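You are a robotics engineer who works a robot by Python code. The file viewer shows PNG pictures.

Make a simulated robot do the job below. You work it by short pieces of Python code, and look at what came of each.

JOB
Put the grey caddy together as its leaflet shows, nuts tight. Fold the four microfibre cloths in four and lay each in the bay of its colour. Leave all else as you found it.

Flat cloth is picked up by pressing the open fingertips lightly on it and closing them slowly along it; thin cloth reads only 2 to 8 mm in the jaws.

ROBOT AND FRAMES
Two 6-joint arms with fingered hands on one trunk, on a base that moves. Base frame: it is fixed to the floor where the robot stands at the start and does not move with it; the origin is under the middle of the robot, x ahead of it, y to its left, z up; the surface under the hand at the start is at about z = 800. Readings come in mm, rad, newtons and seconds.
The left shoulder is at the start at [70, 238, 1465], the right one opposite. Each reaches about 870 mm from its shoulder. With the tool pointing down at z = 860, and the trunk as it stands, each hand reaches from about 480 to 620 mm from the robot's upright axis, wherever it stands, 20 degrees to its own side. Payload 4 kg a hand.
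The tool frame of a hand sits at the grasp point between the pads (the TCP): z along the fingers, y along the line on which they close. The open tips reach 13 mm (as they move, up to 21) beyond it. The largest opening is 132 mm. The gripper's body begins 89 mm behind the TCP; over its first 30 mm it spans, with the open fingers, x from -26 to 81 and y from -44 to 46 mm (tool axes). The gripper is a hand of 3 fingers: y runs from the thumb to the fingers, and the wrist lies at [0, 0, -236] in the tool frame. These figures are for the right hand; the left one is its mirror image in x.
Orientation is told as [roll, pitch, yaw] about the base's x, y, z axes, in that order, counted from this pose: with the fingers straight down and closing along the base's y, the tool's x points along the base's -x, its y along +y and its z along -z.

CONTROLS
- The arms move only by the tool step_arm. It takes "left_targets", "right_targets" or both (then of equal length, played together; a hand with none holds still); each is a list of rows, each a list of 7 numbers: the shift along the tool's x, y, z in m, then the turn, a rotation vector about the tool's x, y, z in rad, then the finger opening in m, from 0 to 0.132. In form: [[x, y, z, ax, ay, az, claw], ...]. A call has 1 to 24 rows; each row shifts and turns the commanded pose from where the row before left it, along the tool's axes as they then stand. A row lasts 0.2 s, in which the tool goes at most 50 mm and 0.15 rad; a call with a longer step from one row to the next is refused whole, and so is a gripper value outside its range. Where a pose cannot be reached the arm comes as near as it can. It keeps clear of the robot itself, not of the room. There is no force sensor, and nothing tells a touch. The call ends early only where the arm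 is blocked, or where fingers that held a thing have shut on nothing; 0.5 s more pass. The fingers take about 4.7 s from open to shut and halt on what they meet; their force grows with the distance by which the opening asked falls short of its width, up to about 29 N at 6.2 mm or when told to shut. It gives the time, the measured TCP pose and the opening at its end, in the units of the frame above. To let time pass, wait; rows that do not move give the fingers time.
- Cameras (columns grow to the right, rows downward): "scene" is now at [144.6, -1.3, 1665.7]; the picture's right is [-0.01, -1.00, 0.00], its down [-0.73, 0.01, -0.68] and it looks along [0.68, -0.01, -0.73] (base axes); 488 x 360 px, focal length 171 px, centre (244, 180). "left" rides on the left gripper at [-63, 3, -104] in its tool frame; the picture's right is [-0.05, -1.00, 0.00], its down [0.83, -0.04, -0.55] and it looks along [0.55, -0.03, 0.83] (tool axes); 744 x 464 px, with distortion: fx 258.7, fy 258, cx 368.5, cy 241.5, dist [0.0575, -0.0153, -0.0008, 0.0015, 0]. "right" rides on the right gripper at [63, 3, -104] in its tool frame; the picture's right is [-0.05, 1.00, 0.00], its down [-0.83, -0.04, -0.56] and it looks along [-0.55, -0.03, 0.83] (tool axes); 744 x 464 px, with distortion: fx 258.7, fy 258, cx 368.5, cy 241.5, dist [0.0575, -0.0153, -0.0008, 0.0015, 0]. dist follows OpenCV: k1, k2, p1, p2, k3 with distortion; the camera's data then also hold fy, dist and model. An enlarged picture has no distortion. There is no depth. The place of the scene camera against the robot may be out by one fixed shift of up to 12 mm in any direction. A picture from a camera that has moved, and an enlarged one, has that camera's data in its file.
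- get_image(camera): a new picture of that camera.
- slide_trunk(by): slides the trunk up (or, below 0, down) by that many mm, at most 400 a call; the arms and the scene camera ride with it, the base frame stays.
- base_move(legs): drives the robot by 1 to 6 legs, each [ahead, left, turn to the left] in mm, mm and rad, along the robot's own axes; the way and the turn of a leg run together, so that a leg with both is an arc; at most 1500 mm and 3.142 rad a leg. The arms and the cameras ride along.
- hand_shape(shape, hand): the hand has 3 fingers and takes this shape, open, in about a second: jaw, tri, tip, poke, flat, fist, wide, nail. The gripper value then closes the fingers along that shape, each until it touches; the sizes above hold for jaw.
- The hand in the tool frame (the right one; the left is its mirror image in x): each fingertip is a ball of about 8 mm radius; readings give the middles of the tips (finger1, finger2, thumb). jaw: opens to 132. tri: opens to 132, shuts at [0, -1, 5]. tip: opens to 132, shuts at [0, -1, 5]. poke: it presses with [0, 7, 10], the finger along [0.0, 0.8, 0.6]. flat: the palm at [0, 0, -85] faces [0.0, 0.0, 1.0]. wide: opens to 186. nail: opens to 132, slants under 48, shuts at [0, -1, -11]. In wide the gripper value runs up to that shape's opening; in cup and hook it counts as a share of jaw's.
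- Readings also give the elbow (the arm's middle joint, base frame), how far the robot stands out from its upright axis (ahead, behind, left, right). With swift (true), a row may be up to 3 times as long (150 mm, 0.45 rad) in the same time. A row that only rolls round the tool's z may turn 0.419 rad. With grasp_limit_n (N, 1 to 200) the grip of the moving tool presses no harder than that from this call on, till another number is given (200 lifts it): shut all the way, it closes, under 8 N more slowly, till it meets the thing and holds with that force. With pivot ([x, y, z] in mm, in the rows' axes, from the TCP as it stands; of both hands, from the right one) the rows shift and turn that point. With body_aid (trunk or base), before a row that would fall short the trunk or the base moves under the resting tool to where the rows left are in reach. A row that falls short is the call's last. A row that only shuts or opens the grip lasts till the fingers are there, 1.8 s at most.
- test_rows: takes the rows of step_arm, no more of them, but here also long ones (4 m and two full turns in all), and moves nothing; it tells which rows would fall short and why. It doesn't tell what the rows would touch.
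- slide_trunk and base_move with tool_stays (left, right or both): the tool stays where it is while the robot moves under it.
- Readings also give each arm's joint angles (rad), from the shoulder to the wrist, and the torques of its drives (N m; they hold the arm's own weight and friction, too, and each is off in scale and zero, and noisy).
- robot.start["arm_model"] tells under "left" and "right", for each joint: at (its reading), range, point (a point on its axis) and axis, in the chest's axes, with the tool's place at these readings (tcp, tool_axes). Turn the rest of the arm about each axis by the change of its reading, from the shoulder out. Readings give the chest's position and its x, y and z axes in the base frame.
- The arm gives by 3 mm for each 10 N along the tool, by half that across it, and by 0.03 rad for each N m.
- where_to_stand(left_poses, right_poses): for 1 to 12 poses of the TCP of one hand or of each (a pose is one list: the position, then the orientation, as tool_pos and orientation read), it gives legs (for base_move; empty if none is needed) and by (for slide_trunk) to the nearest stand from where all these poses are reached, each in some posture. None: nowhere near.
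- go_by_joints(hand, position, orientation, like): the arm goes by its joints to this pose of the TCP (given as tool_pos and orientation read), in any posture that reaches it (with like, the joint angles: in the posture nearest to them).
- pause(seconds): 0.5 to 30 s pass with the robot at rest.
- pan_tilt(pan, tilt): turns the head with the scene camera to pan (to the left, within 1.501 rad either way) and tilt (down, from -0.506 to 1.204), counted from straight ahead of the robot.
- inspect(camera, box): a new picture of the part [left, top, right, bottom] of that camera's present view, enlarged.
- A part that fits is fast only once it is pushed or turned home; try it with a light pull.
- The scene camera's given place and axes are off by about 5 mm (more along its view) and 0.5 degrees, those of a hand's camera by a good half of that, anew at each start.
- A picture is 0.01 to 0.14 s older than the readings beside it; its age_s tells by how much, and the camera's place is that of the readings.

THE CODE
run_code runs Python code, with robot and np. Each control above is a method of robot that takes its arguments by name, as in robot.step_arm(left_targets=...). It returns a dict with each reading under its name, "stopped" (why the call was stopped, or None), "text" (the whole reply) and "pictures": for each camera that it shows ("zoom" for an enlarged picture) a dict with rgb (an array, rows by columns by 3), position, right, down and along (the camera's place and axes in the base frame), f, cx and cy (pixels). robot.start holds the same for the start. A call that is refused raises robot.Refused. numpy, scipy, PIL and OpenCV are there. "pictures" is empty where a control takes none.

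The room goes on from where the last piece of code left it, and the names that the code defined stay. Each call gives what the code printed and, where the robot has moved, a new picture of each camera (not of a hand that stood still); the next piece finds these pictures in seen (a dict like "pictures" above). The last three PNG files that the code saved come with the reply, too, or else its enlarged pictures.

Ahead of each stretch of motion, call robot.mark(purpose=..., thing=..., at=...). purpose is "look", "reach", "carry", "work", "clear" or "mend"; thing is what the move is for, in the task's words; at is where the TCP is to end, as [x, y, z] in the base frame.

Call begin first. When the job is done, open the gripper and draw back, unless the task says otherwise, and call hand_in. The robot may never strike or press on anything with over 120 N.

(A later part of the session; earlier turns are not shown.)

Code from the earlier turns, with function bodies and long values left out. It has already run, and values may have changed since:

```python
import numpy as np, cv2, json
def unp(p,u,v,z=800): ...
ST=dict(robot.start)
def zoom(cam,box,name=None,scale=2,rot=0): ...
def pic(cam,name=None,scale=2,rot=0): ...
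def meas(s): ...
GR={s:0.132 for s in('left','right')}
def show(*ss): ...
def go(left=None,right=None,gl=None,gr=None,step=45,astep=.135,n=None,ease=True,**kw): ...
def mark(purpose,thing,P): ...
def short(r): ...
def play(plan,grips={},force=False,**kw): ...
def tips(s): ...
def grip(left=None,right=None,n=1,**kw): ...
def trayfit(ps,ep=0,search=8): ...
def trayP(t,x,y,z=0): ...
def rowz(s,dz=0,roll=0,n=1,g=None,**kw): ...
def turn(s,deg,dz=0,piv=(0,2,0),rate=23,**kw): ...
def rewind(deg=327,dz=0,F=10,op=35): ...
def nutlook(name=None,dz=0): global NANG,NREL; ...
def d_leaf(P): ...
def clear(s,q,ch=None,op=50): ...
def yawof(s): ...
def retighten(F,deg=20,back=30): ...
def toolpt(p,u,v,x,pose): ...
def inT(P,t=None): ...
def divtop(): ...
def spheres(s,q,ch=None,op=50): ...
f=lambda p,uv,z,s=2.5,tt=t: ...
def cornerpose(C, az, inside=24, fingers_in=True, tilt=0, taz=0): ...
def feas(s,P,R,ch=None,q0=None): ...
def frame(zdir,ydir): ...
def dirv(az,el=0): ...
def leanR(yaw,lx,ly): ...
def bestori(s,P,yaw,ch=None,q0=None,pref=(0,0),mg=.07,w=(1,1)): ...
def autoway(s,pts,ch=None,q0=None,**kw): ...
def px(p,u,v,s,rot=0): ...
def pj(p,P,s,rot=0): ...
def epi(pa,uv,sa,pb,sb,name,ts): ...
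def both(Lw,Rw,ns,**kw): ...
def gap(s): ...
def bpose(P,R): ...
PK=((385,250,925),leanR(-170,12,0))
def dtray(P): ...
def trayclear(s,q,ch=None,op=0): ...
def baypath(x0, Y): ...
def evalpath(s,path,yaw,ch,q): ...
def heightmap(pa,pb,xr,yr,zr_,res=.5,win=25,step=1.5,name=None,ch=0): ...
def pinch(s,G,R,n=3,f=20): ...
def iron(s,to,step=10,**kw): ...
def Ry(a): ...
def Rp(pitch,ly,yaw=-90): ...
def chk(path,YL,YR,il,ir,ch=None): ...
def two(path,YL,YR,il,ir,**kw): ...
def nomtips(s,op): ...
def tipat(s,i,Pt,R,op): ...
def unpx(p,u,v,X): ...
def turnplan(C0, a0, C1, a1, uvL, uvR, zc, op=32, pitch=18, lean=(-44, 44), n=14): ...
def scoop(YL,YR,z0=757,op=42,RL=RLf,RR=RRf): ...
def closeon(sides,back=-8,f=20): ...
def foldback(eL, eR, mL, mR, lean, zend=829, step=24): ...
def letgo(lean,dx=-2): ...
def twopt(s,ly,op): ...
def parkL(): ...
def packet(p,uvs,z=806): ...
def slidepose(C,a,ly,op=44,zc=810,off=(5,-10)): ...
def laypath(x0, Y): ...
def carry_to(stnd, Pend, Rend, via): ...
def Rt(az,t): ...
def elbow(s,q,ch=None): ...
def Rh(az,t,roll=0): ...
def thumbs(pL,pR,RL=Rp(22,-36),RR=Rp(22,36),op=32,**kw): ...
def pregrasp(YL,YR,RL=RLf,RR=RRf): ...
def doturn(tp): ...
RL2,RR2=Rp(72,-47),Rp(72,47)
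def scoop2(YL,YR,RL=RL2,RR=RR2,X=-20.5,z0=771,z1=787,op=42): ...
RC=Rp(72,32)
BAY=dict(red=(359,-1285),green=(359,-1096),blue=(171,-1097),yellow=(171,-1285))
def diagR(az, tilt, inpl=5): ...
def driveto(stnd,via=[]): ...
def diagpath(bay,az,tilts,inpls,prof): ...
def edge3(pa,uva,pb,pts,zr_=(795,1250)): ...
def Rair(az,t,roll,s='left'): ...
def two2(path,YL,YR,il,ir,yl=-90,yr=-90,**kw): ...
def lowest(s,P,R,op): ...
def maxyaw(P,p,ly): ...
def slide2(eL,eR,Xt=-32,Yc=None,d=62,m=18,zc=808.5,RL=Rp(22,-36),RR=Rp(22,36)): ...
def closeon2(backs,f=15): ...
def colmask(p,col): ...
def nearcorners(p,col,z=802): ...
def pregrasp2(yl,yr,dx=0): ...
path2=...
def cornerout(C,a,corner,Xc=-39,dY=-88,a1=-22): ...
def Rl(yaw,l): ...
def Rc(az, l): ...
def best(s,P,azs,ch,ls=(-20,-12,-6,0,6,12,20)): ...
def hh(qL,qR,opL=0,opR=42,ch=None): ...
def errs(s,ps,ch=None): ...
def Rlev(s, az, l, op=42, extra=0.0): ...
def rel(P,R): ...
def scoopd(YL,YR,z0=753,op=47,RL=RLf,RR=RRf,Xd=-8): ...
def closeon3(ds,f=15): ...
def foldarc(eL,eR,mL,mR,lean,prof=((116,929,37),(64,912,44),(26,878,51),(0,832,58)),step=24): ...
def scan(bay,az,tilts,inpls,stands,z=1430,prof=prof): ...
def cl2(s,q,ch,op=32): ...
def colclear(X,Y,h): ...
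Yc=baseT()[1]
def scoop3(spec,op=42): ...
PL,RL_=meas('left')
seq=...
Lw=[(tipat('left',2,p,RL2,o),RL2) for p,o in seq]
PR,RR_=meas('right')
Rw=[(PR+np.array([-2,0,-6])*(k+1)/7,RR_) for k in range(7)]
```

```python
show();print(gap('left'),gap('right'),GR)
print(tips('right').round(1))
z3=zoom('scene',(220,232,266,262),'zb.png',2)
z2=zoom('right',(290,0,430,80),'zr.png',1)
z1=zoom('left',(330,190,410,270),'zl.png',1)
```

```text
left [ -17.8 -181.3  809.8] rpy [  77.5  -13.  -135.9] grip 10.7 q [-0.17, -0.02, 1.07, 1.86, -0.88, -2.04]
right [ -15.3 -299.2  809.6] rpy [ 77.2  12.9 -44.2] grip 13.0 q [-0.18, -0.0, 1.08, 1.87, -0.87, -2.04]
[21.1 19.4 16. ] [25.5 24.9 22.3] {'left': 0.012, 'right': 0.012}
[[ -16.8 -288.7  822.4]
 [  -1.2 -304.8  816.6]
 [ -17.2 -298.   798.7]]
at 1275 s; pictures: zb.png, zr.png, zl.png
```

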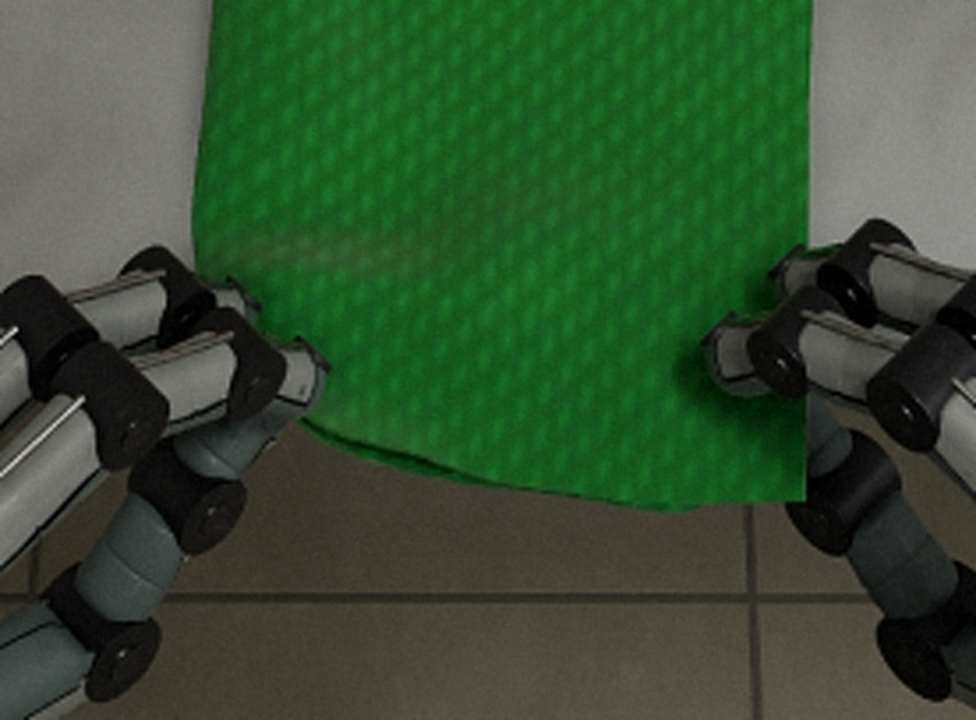

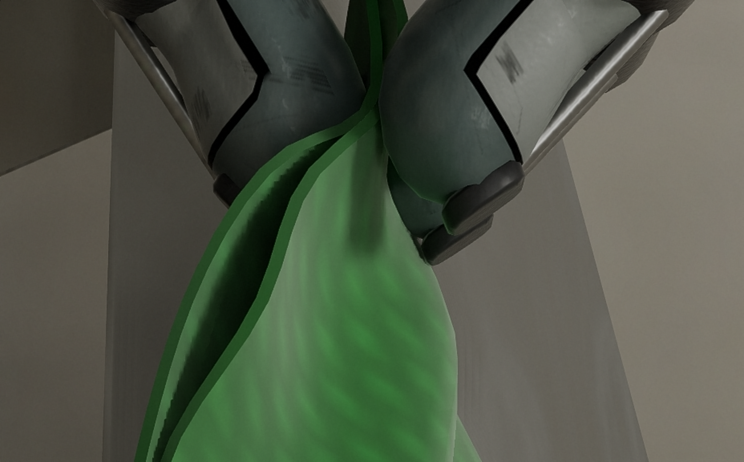

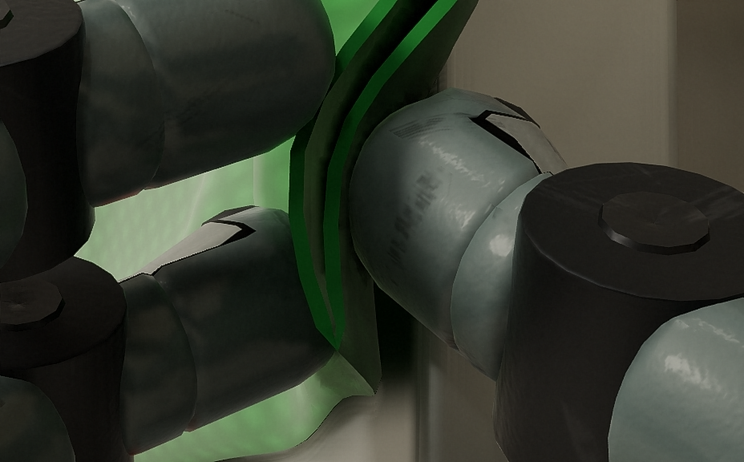

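```python
grip(left=0,right=0,grasp_limit_n=15);print(gap('left'),gap('right'))
z1=zoom('left',(330,190,410,270),'zl.png',1);z2=zoom('right',(330,190,410,270),'zr.png',1);z3=zoom('scene',(220,232,266,262),'zb.png',2)
```

```text
[19.6 18.2 14.6] [19.3 21.4 16.4]
at 1277 s; pictures: scene, right, zl.png, zr.png, zb.png
```

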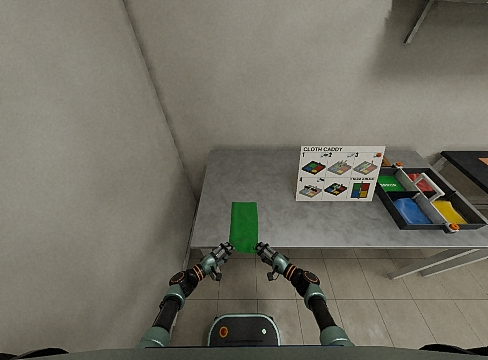

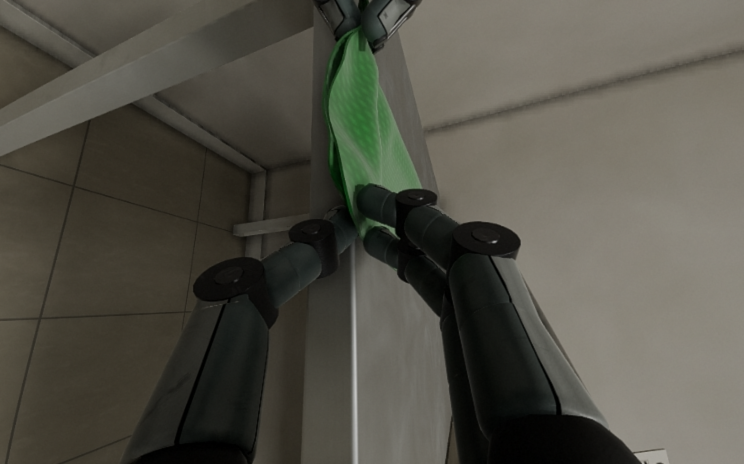

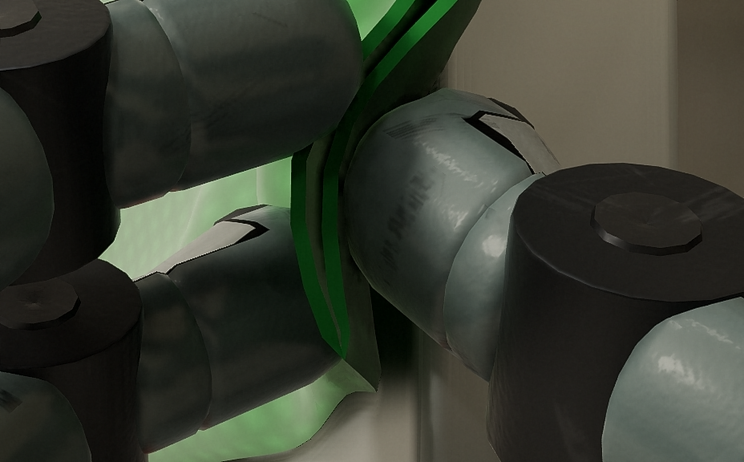

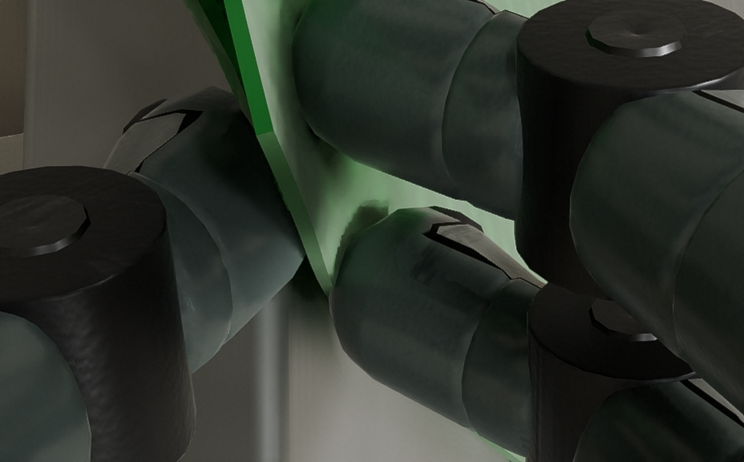

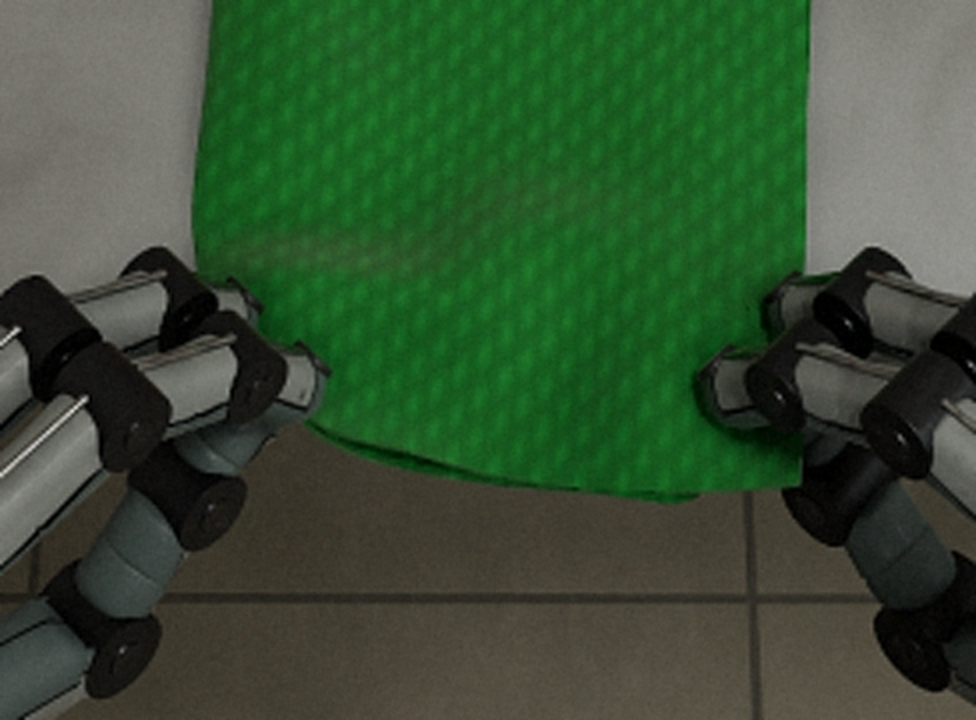

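```python
PL,PR=meas('left')[0],meas('right')[0];print(PL,PR)
half=(PL[1]-PR[1])/2+1;YL,YR=Yc+half,Yc-half;print(YL,YR)
offs=[(-11,8),(-4,13),(0,14),(0,14),(0,14),(2,14),(4,13),(4,13),(3,14)]
def two2(idx,**kw):
    return go(left=[([path2[i][0]+offs[i][0],YL,path2[i][1]+offs[i][1]],Rp(path2[i][2],-47)) for i in idx],right=[([path2[i][0],YR,path2[i][1]],Rp(path2[i][2],47)) for i in idx],**kw)
mark('work','green cloth, second fold',[190,YR,925])
two2([0,1],step=26);show();print(gap('left'),gap('right'))
z1=zoom('left',(310,170,430,290),'zl.png',1);z2=zoom('right',(310,170,430,290),'zr.png',1);z3=zoom('scene',(190,180,300,262),'zb.png',2)
```

```text
[ -18.  -181.3  810.2] [ -17.2 -299.5  809.2]
-182.8779551669695 -303.1308107462666
left [  -2.1 -182.4 1012.9] rpy [  45.3  -36.7 -120.8] grip 4.4 q [-0.2, -0.06, 2.07, 0.79, -1.39, -0.24]
right [   1.3 -303.3 1001.3] rpy [ 46.   36.7 -58.3] grip 0.0 q [-0.2, 0.01, 2.04, 0.85, -1.32, -0.26]
[19.6 18.2 14.6] [21.2 20.9 17.2]
at 1280 s; pictures: scene, right, left, zl.png, zr.png, zb.png
```

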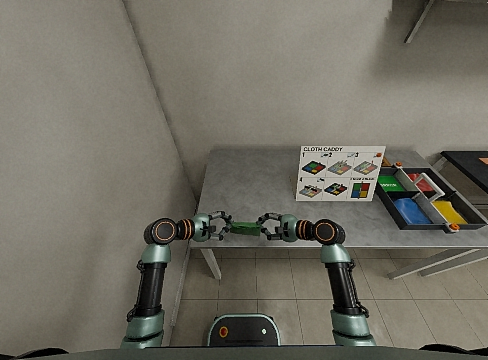

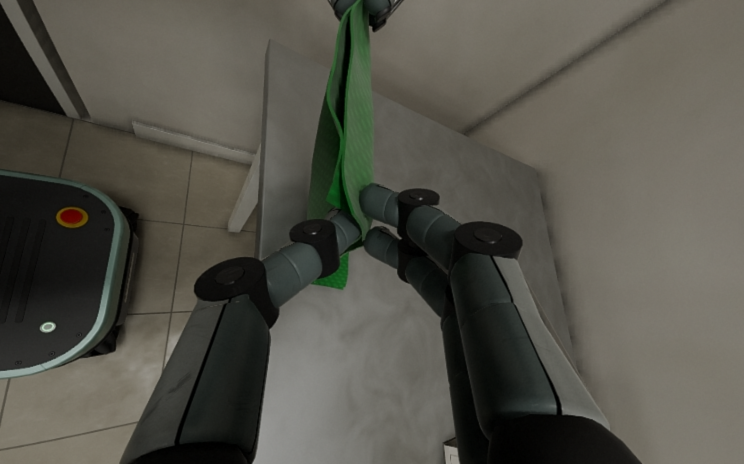

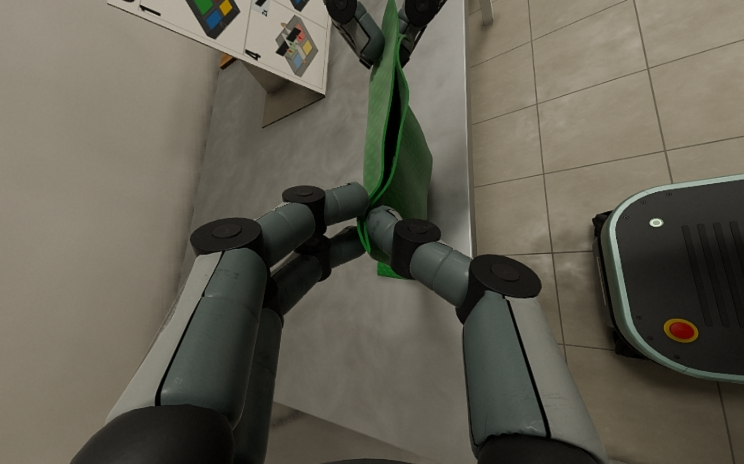

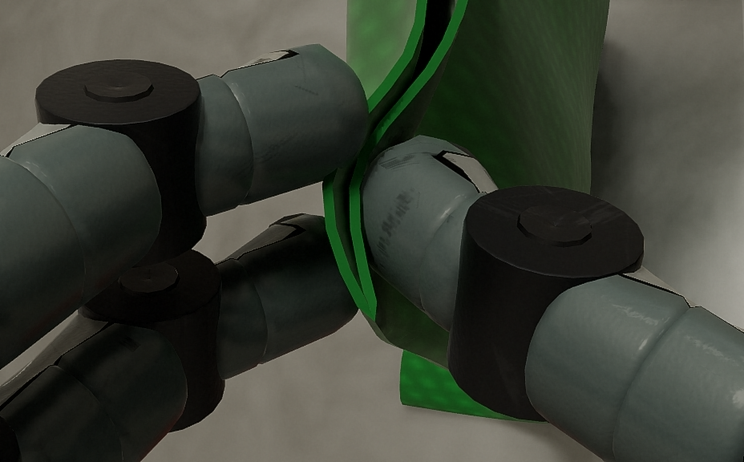

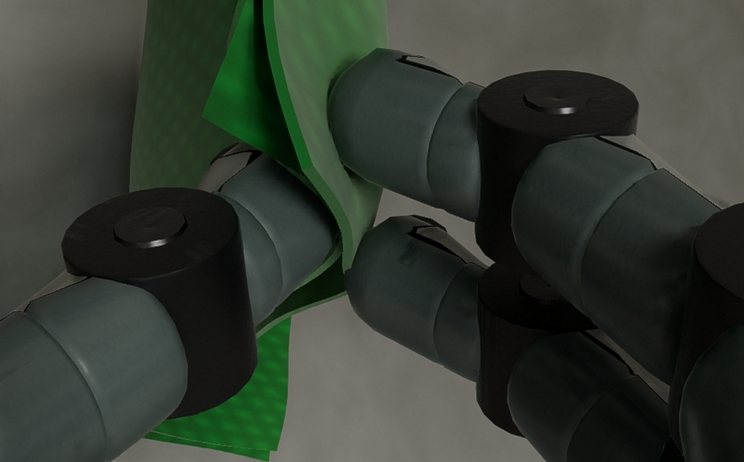

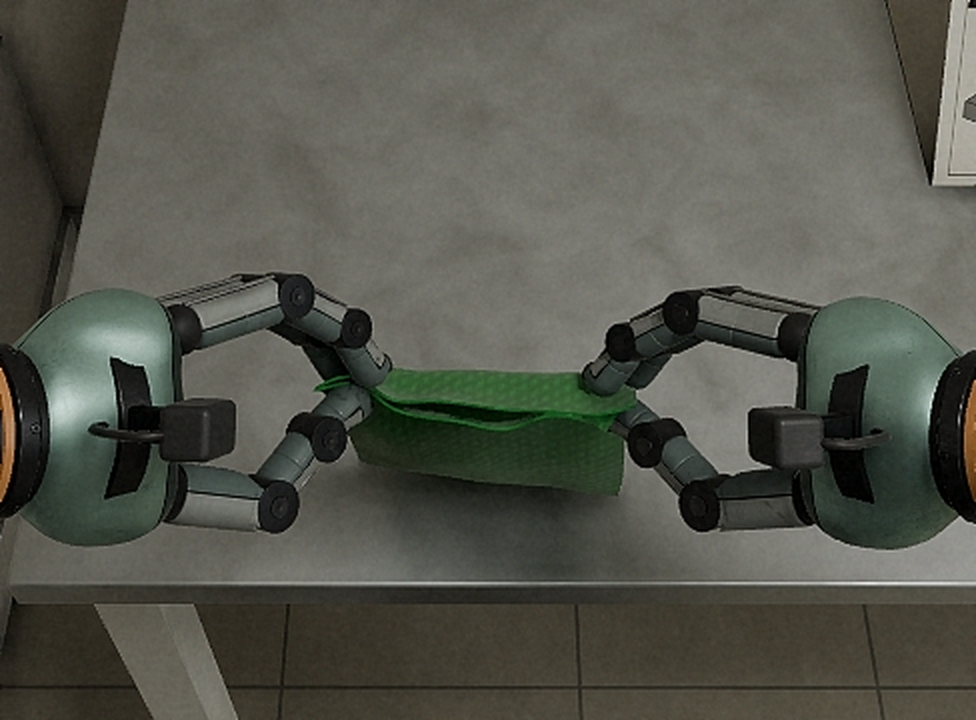

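```python
two2(range(2,9),step=30);show();print(gap('left'),gap('right'))
z1=zoom('left',(310,170,430,290),'zl.png',1);z2=zoom('right',(310,170,430,290),'zr.png',1);zf=zoom('scene',(190,180,300,262),'zb.png',2)
eL,eR=nearcorners(zf,'green');print(eL,eR)
```

```text
left [ 192.2 -184.1  939. ] rpy [  40.3  -39.7 -118.3] grip 4.4 q [0.47, -0.02, 1.04, 0.89, -1.18, -0.44]
right [ 189.3 -303.8  925. ] rpy [ 40.2  39.5 -62. ] grip 0.0 q [0.45, 0.01, 1.03, 0.93, -1.16, -0.47]
[19.6 18.2 14.6] [20.2 19.7 15.6]
[  47.3 -175.7  802. ] [  50.8 -311.6  802. ]
at 1284 s; pictures: scene, right, left, zl.png, zr.png, zb.png
```

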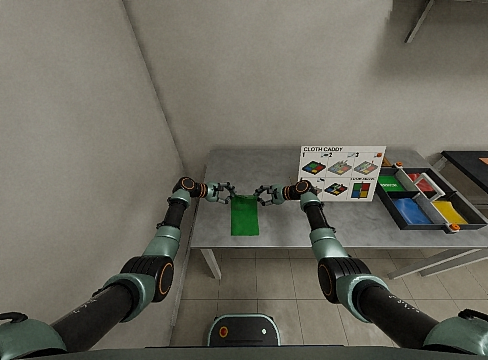

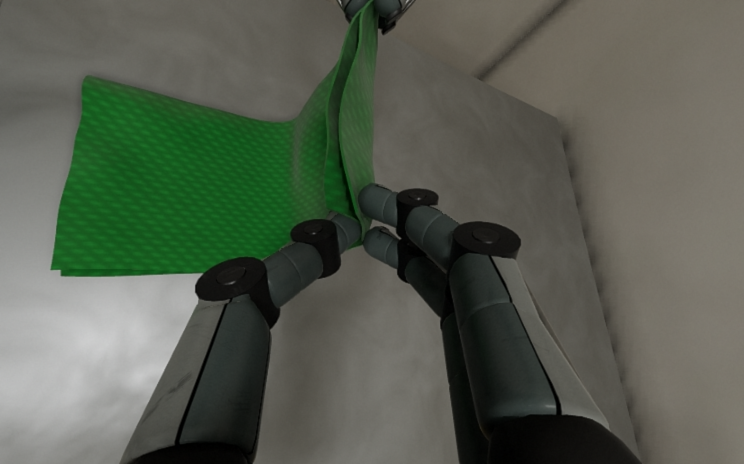

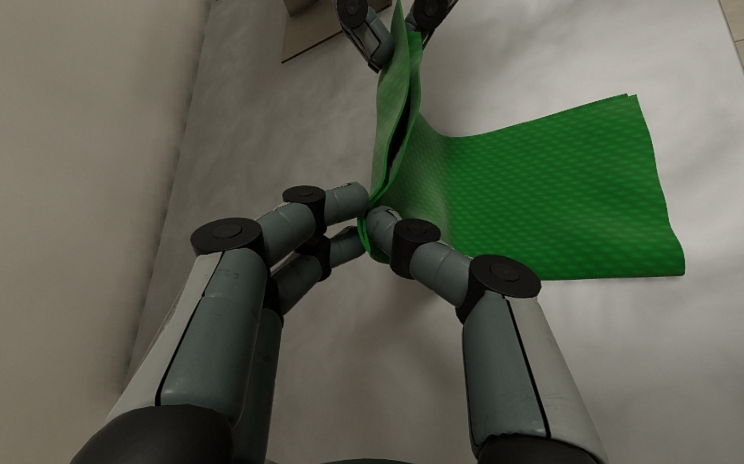

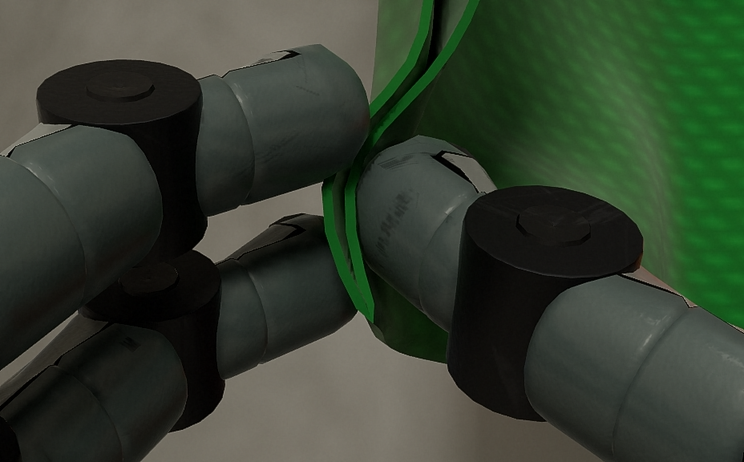

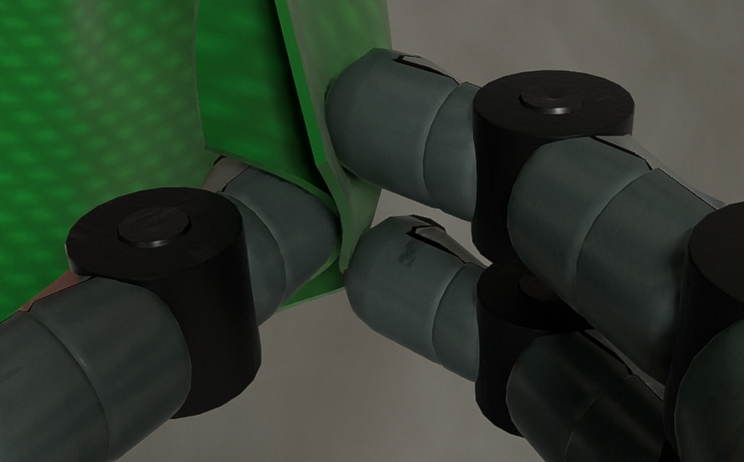

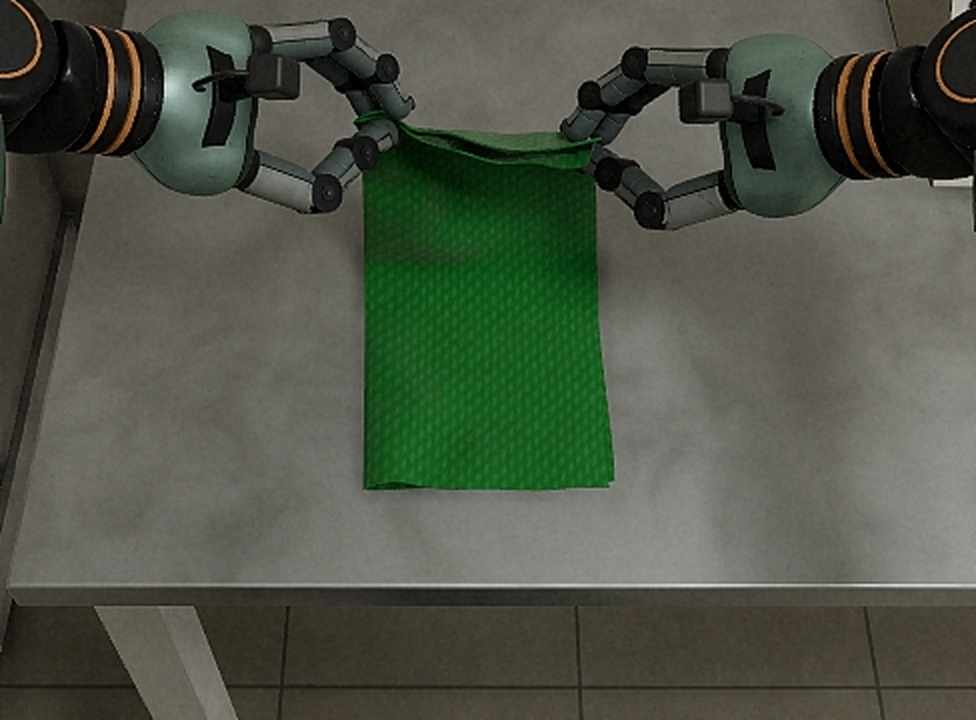

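```python
Xr=49+19;Xl=47.5+6
Rw=[([Xr+dx,-303.6,z],Rp(p,47)) for dx,z,p in ((116,929,37),(64,912,44),(26,878,51),(0,832,58))]
Lw=[([x,-184,z],Rp(p,-47)) for x,z,p in ((Xl+130,942,37),(Xl+72,924,44),(Xl+30,886,51),(Xl,833,58))]
mark('work','green cloth, second fold',Rw[-1][0])
go(left=Lw,right=Rw,step=24);show();print(gap('left'),gap('right'))
zf=zoom('scene',(190,180,300,262),'zb.png',2);pl=pic('left','pl.png',2);pr=pic('right','pr.png',2)
```

```text
left [  54.3 -183.2  831.8] rpy [  66.8  -22.5 -132.2] grip 4.2 q [-0.04, -0.02, 1.18, 1.43, -0.82, -1.41]
right [  68.7 -303.3  831.2] rpy [ 67.   22.9 -47.8] grip 0.0 q [-0.0, 0.0, 1.13, 1.47, -0.82, -1.42]
[19.6 18.2 14.6] [20.2 19.7 15.6]
at 1286 s; pictures: scene, right, left, zb.png, pl.png, pr.png
```

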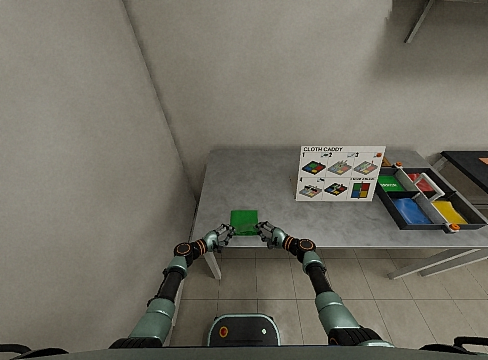

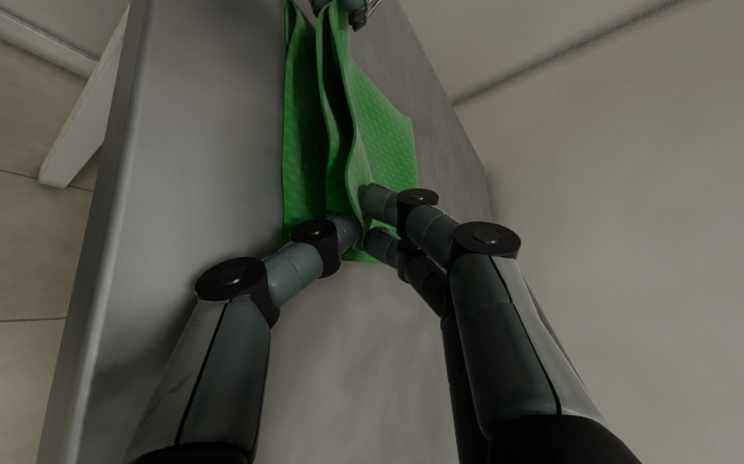

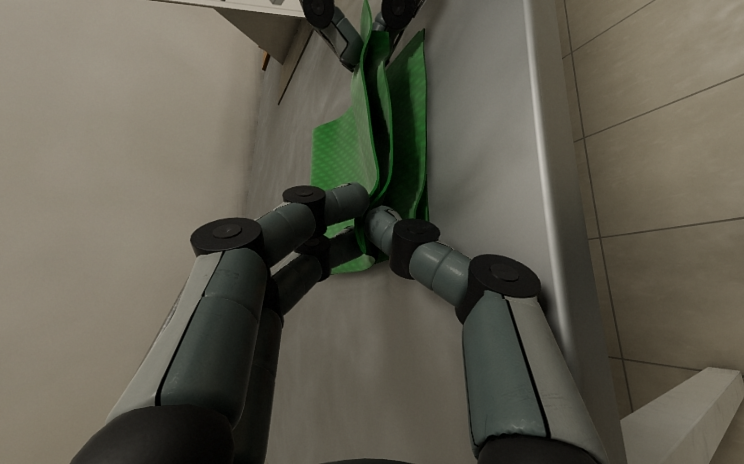

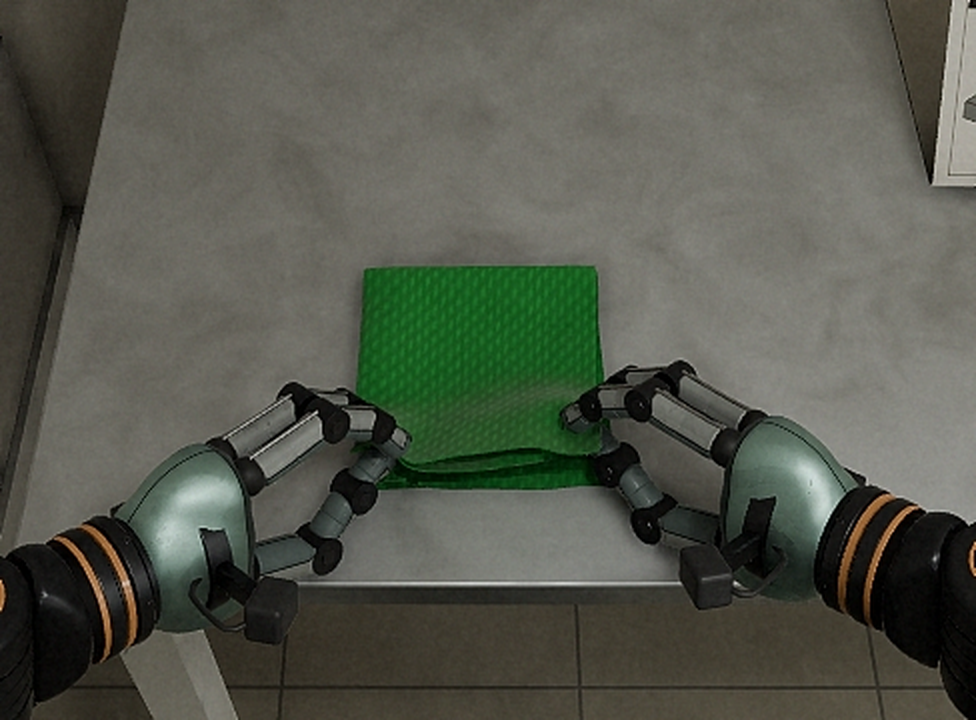

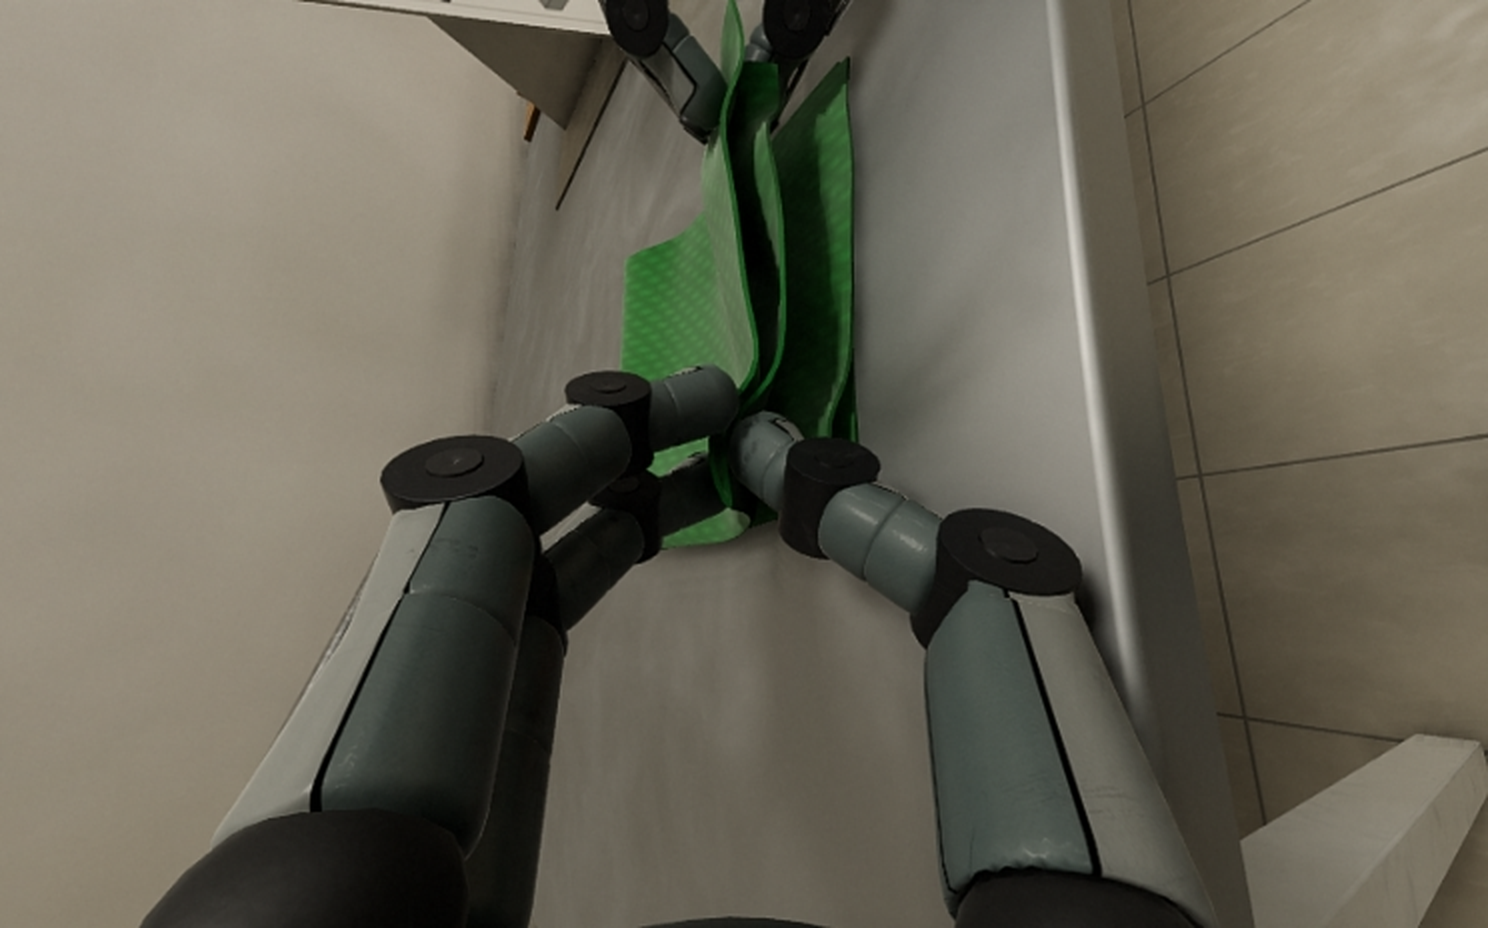

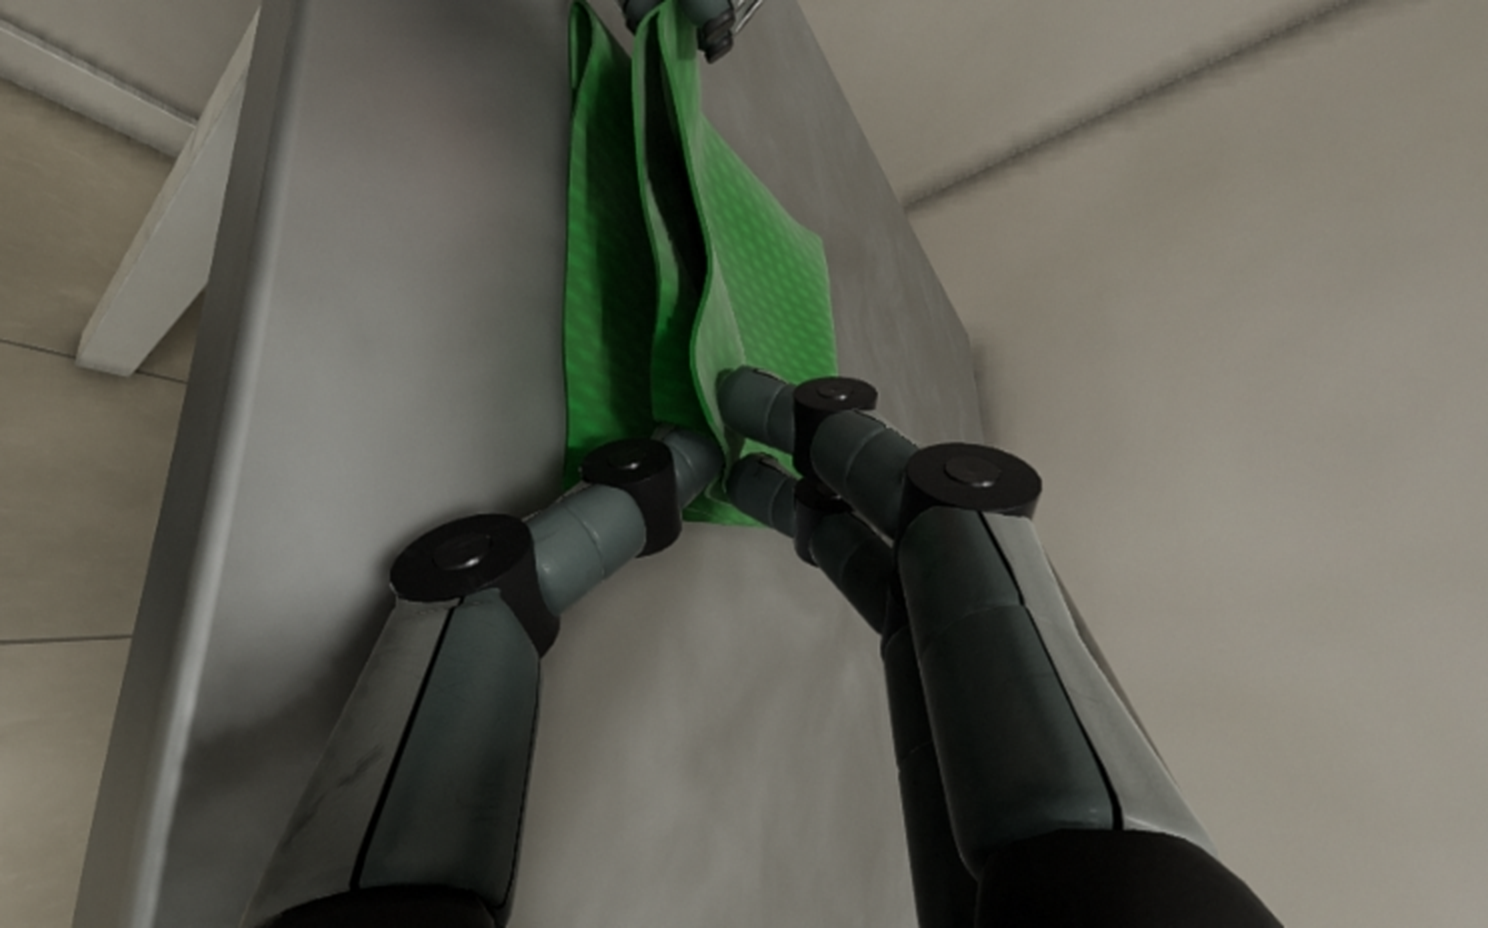

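```python
print(unp(*px(zf,480,266,2),816))
mark('clear','green cloth',meas('right')[0]+[-15,-32,40])
letgo(47)
zf=zoom('scene',(190,180,300,262),'zb.png',2);pl=pic('left','pl.png',2);pr=pic('right','pr.png',2)
```

```text
[ 176.1 -238.8  816. ]
at 1288 s; pictures: scene, right, left, zb.png, pl.png, pr.png
```

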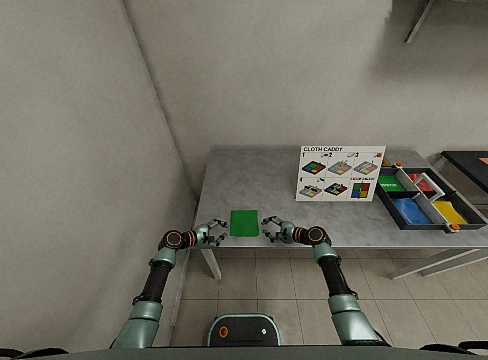

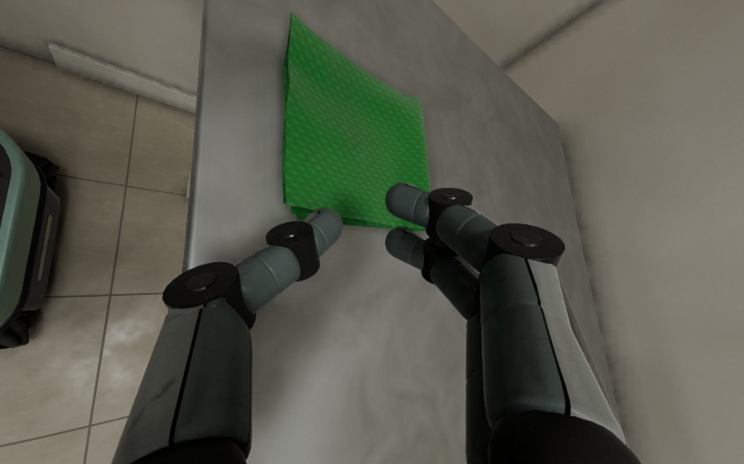

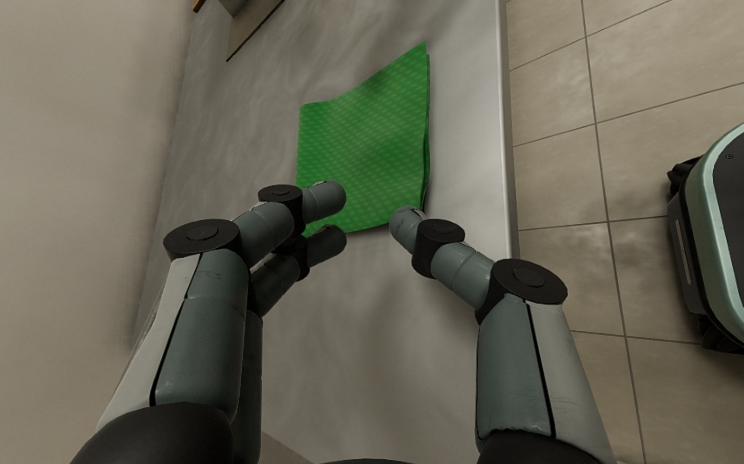

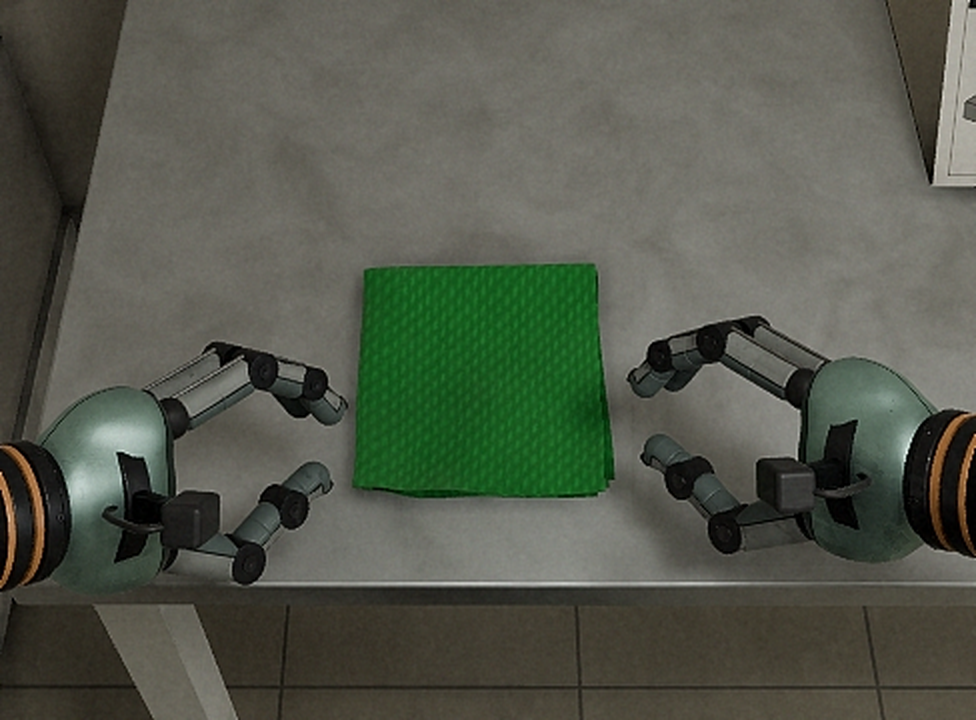

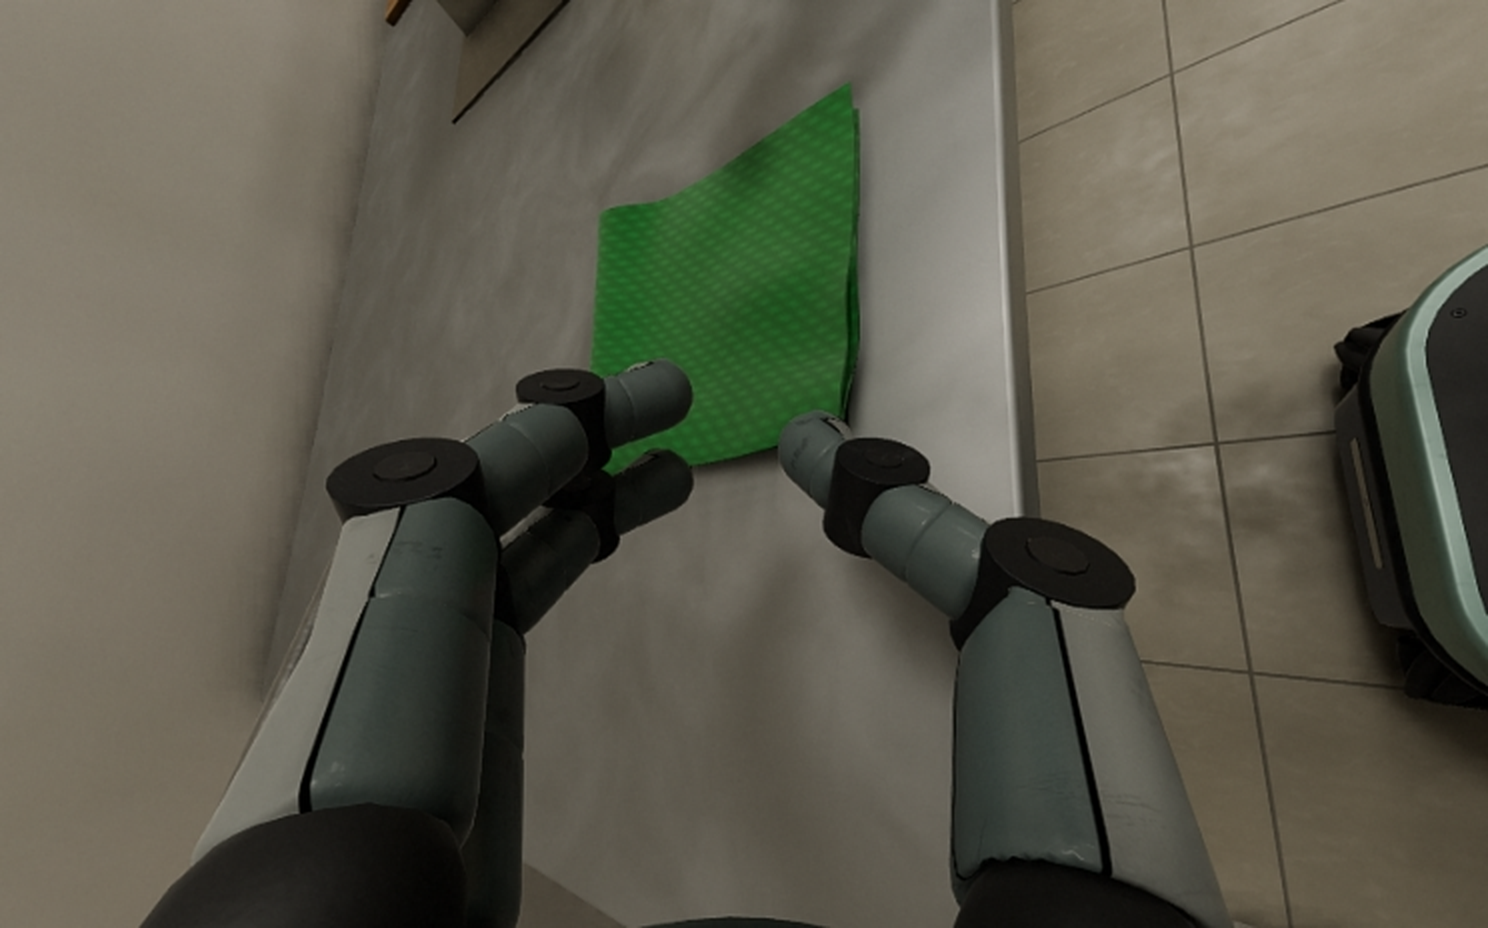

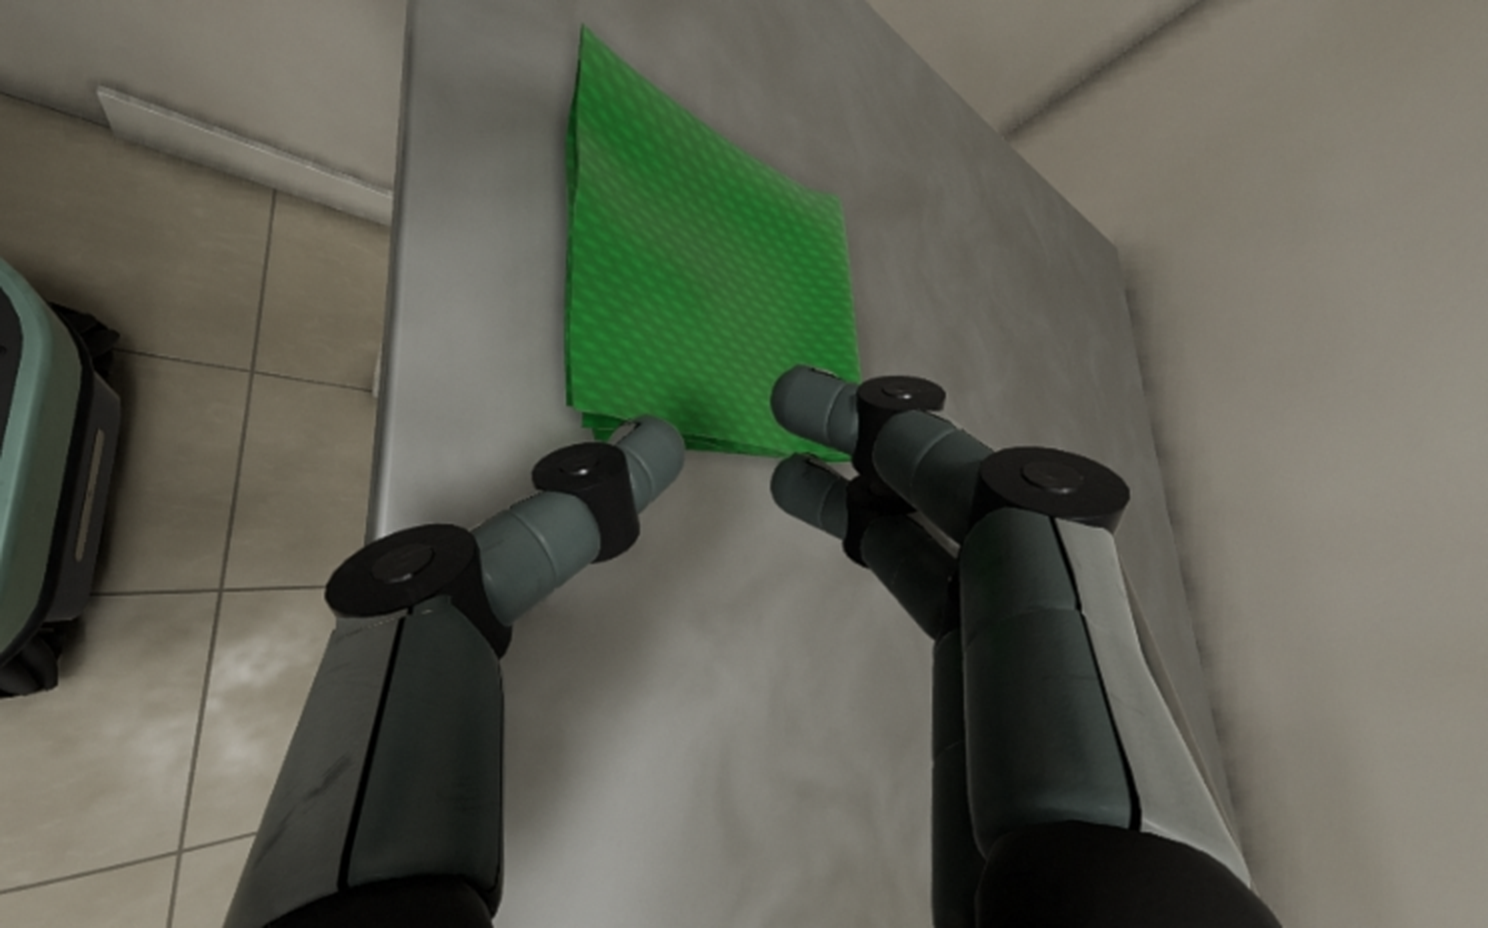

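```python
print(BAY,RC.round(2))
C,a,_=packet(zf,[(353,487),(608,490),(596,264),(365,269)],z=810)
print(unp(*px(zf,598,495,2),808),unp(*px(zf,614,480,2),802))
```

```text
{'red': (359, -1285), 'green': (359, -1096), 'blue': (171, -1097), 'yellow': (171, -1285)} [[-0.5  0.3  0.8]
 [ 0.8  0.   0.5]
 [ 0.2  0.9 -0.3]]
[[42.0, -171.0], [41.0, -308.0], [181.0, -308.0], [178.0, -170.0]] centre [ 110.5 -239.2  810. ] angle 0.2 size 138 138
[  38.8 -302.3  808. ] [  49.8 -311.9  802. ]
at 1288 s; pictures: none, as the robot has not moved
```

```python
print({k:v for k,v in ST.items() if 'stand' in k or 'out' in k or 'chest' in k})
profG=((-72,172),(-58,143),(-22,134),(6,112),(28,80),(44,44));tiltG=(16,32,34,32,24,14);inplG=(3,3,4,6,9,10)
stands=[(X,Y,h) for X in(-440,-400,-360,-330) for Y in(-700,-800,-900,-1000,-1100) for h in(-30,-15,0)]
for z in(1400,1460):
    print(z)
    for o in scan('green',-45,tiltG,inplG,stands,z=z,prof=profG): print(o)
print(PK)
```

```text
{'stands out': [540.0, 250.0, 320.0, 330.0], 'chest position': [-93.0, -165.1, 1399.9], 'chest axes': [[0.8518, 0.5239, -0.0015], [-0.5239, 0.8518, 0.0], [0.0013, 0.0007, 1.0]], 'left hand out of reach, approached as far as the arm can': "row 3 (row 3: the arm would meet the robot's body; short by 14.0 mm and 0.035 rad)", "left joints allow a turn about the tool's z of": [2.269, -3.665], "right joints allow a turn about the tool's z of": [3.665, -2.269], 'right hand out of reach, approached as far as the arm can': "row 3 (row 3: the arm would meet the robot's body; short by 17.0 mm and 0.105 rad)"}
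1400
(-0.02, (-330, -900, 0), [-0.02])
(-0.04, (-330, -800, 0), [-0.04])
(-0.16, (-330, -1000, 0), [-0.16])
(-0.22, (-330, -700, 0), [-0.22])
1460
(-0.2, (-330, -900, 0), [-0.2])
(-0.25, (-330, -800, 0), [-0.25])
(-0.34, (-330, -1000, 0), [-0.34])
(-0.39, (-330, -700, 0), [-0.39])
((385, 250, 925), array([[ 1. ,  0.2,  0.2],
       [ 0.2, -1. ,  0. ],
       [ 0.2,  0. , -1. ]]))
at 1288 s; pictures: none, as the robot has not moved
```

```python
stands=[(X,Y,h) for X in(-330,-300,-270) for Y in(-700,-780,-860,-940,-1020) for h in(-20,0,15)]
for z in(1280,1340,1400):
    print(z)
    for o in scan('green',-45,tiltG,inplG,stands,z=z,prof=profG): print(o)
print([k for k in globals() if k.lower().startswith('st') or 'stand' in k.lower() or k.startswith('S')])
```

```text
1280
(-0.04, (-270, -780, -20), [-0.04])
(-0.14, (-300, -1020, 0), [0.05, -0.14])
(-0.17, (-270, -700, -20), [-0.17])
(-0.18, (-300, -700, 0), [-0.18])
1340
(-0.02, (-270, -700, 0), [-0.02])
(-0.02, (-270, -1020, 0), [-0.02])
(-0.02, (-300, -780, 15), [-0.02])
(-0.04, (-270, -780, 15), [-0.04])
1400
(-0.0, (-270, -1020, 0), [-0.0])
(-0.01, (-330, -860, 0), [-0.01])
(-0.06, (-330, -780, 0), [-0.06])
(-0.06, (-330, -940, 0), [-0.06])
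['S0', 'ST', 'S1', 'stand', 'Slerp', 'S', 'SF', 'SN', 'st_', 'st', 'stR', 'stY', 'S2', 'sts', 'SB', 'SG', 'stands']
at 1288 s; pictures: none, as the robot has not moved
```

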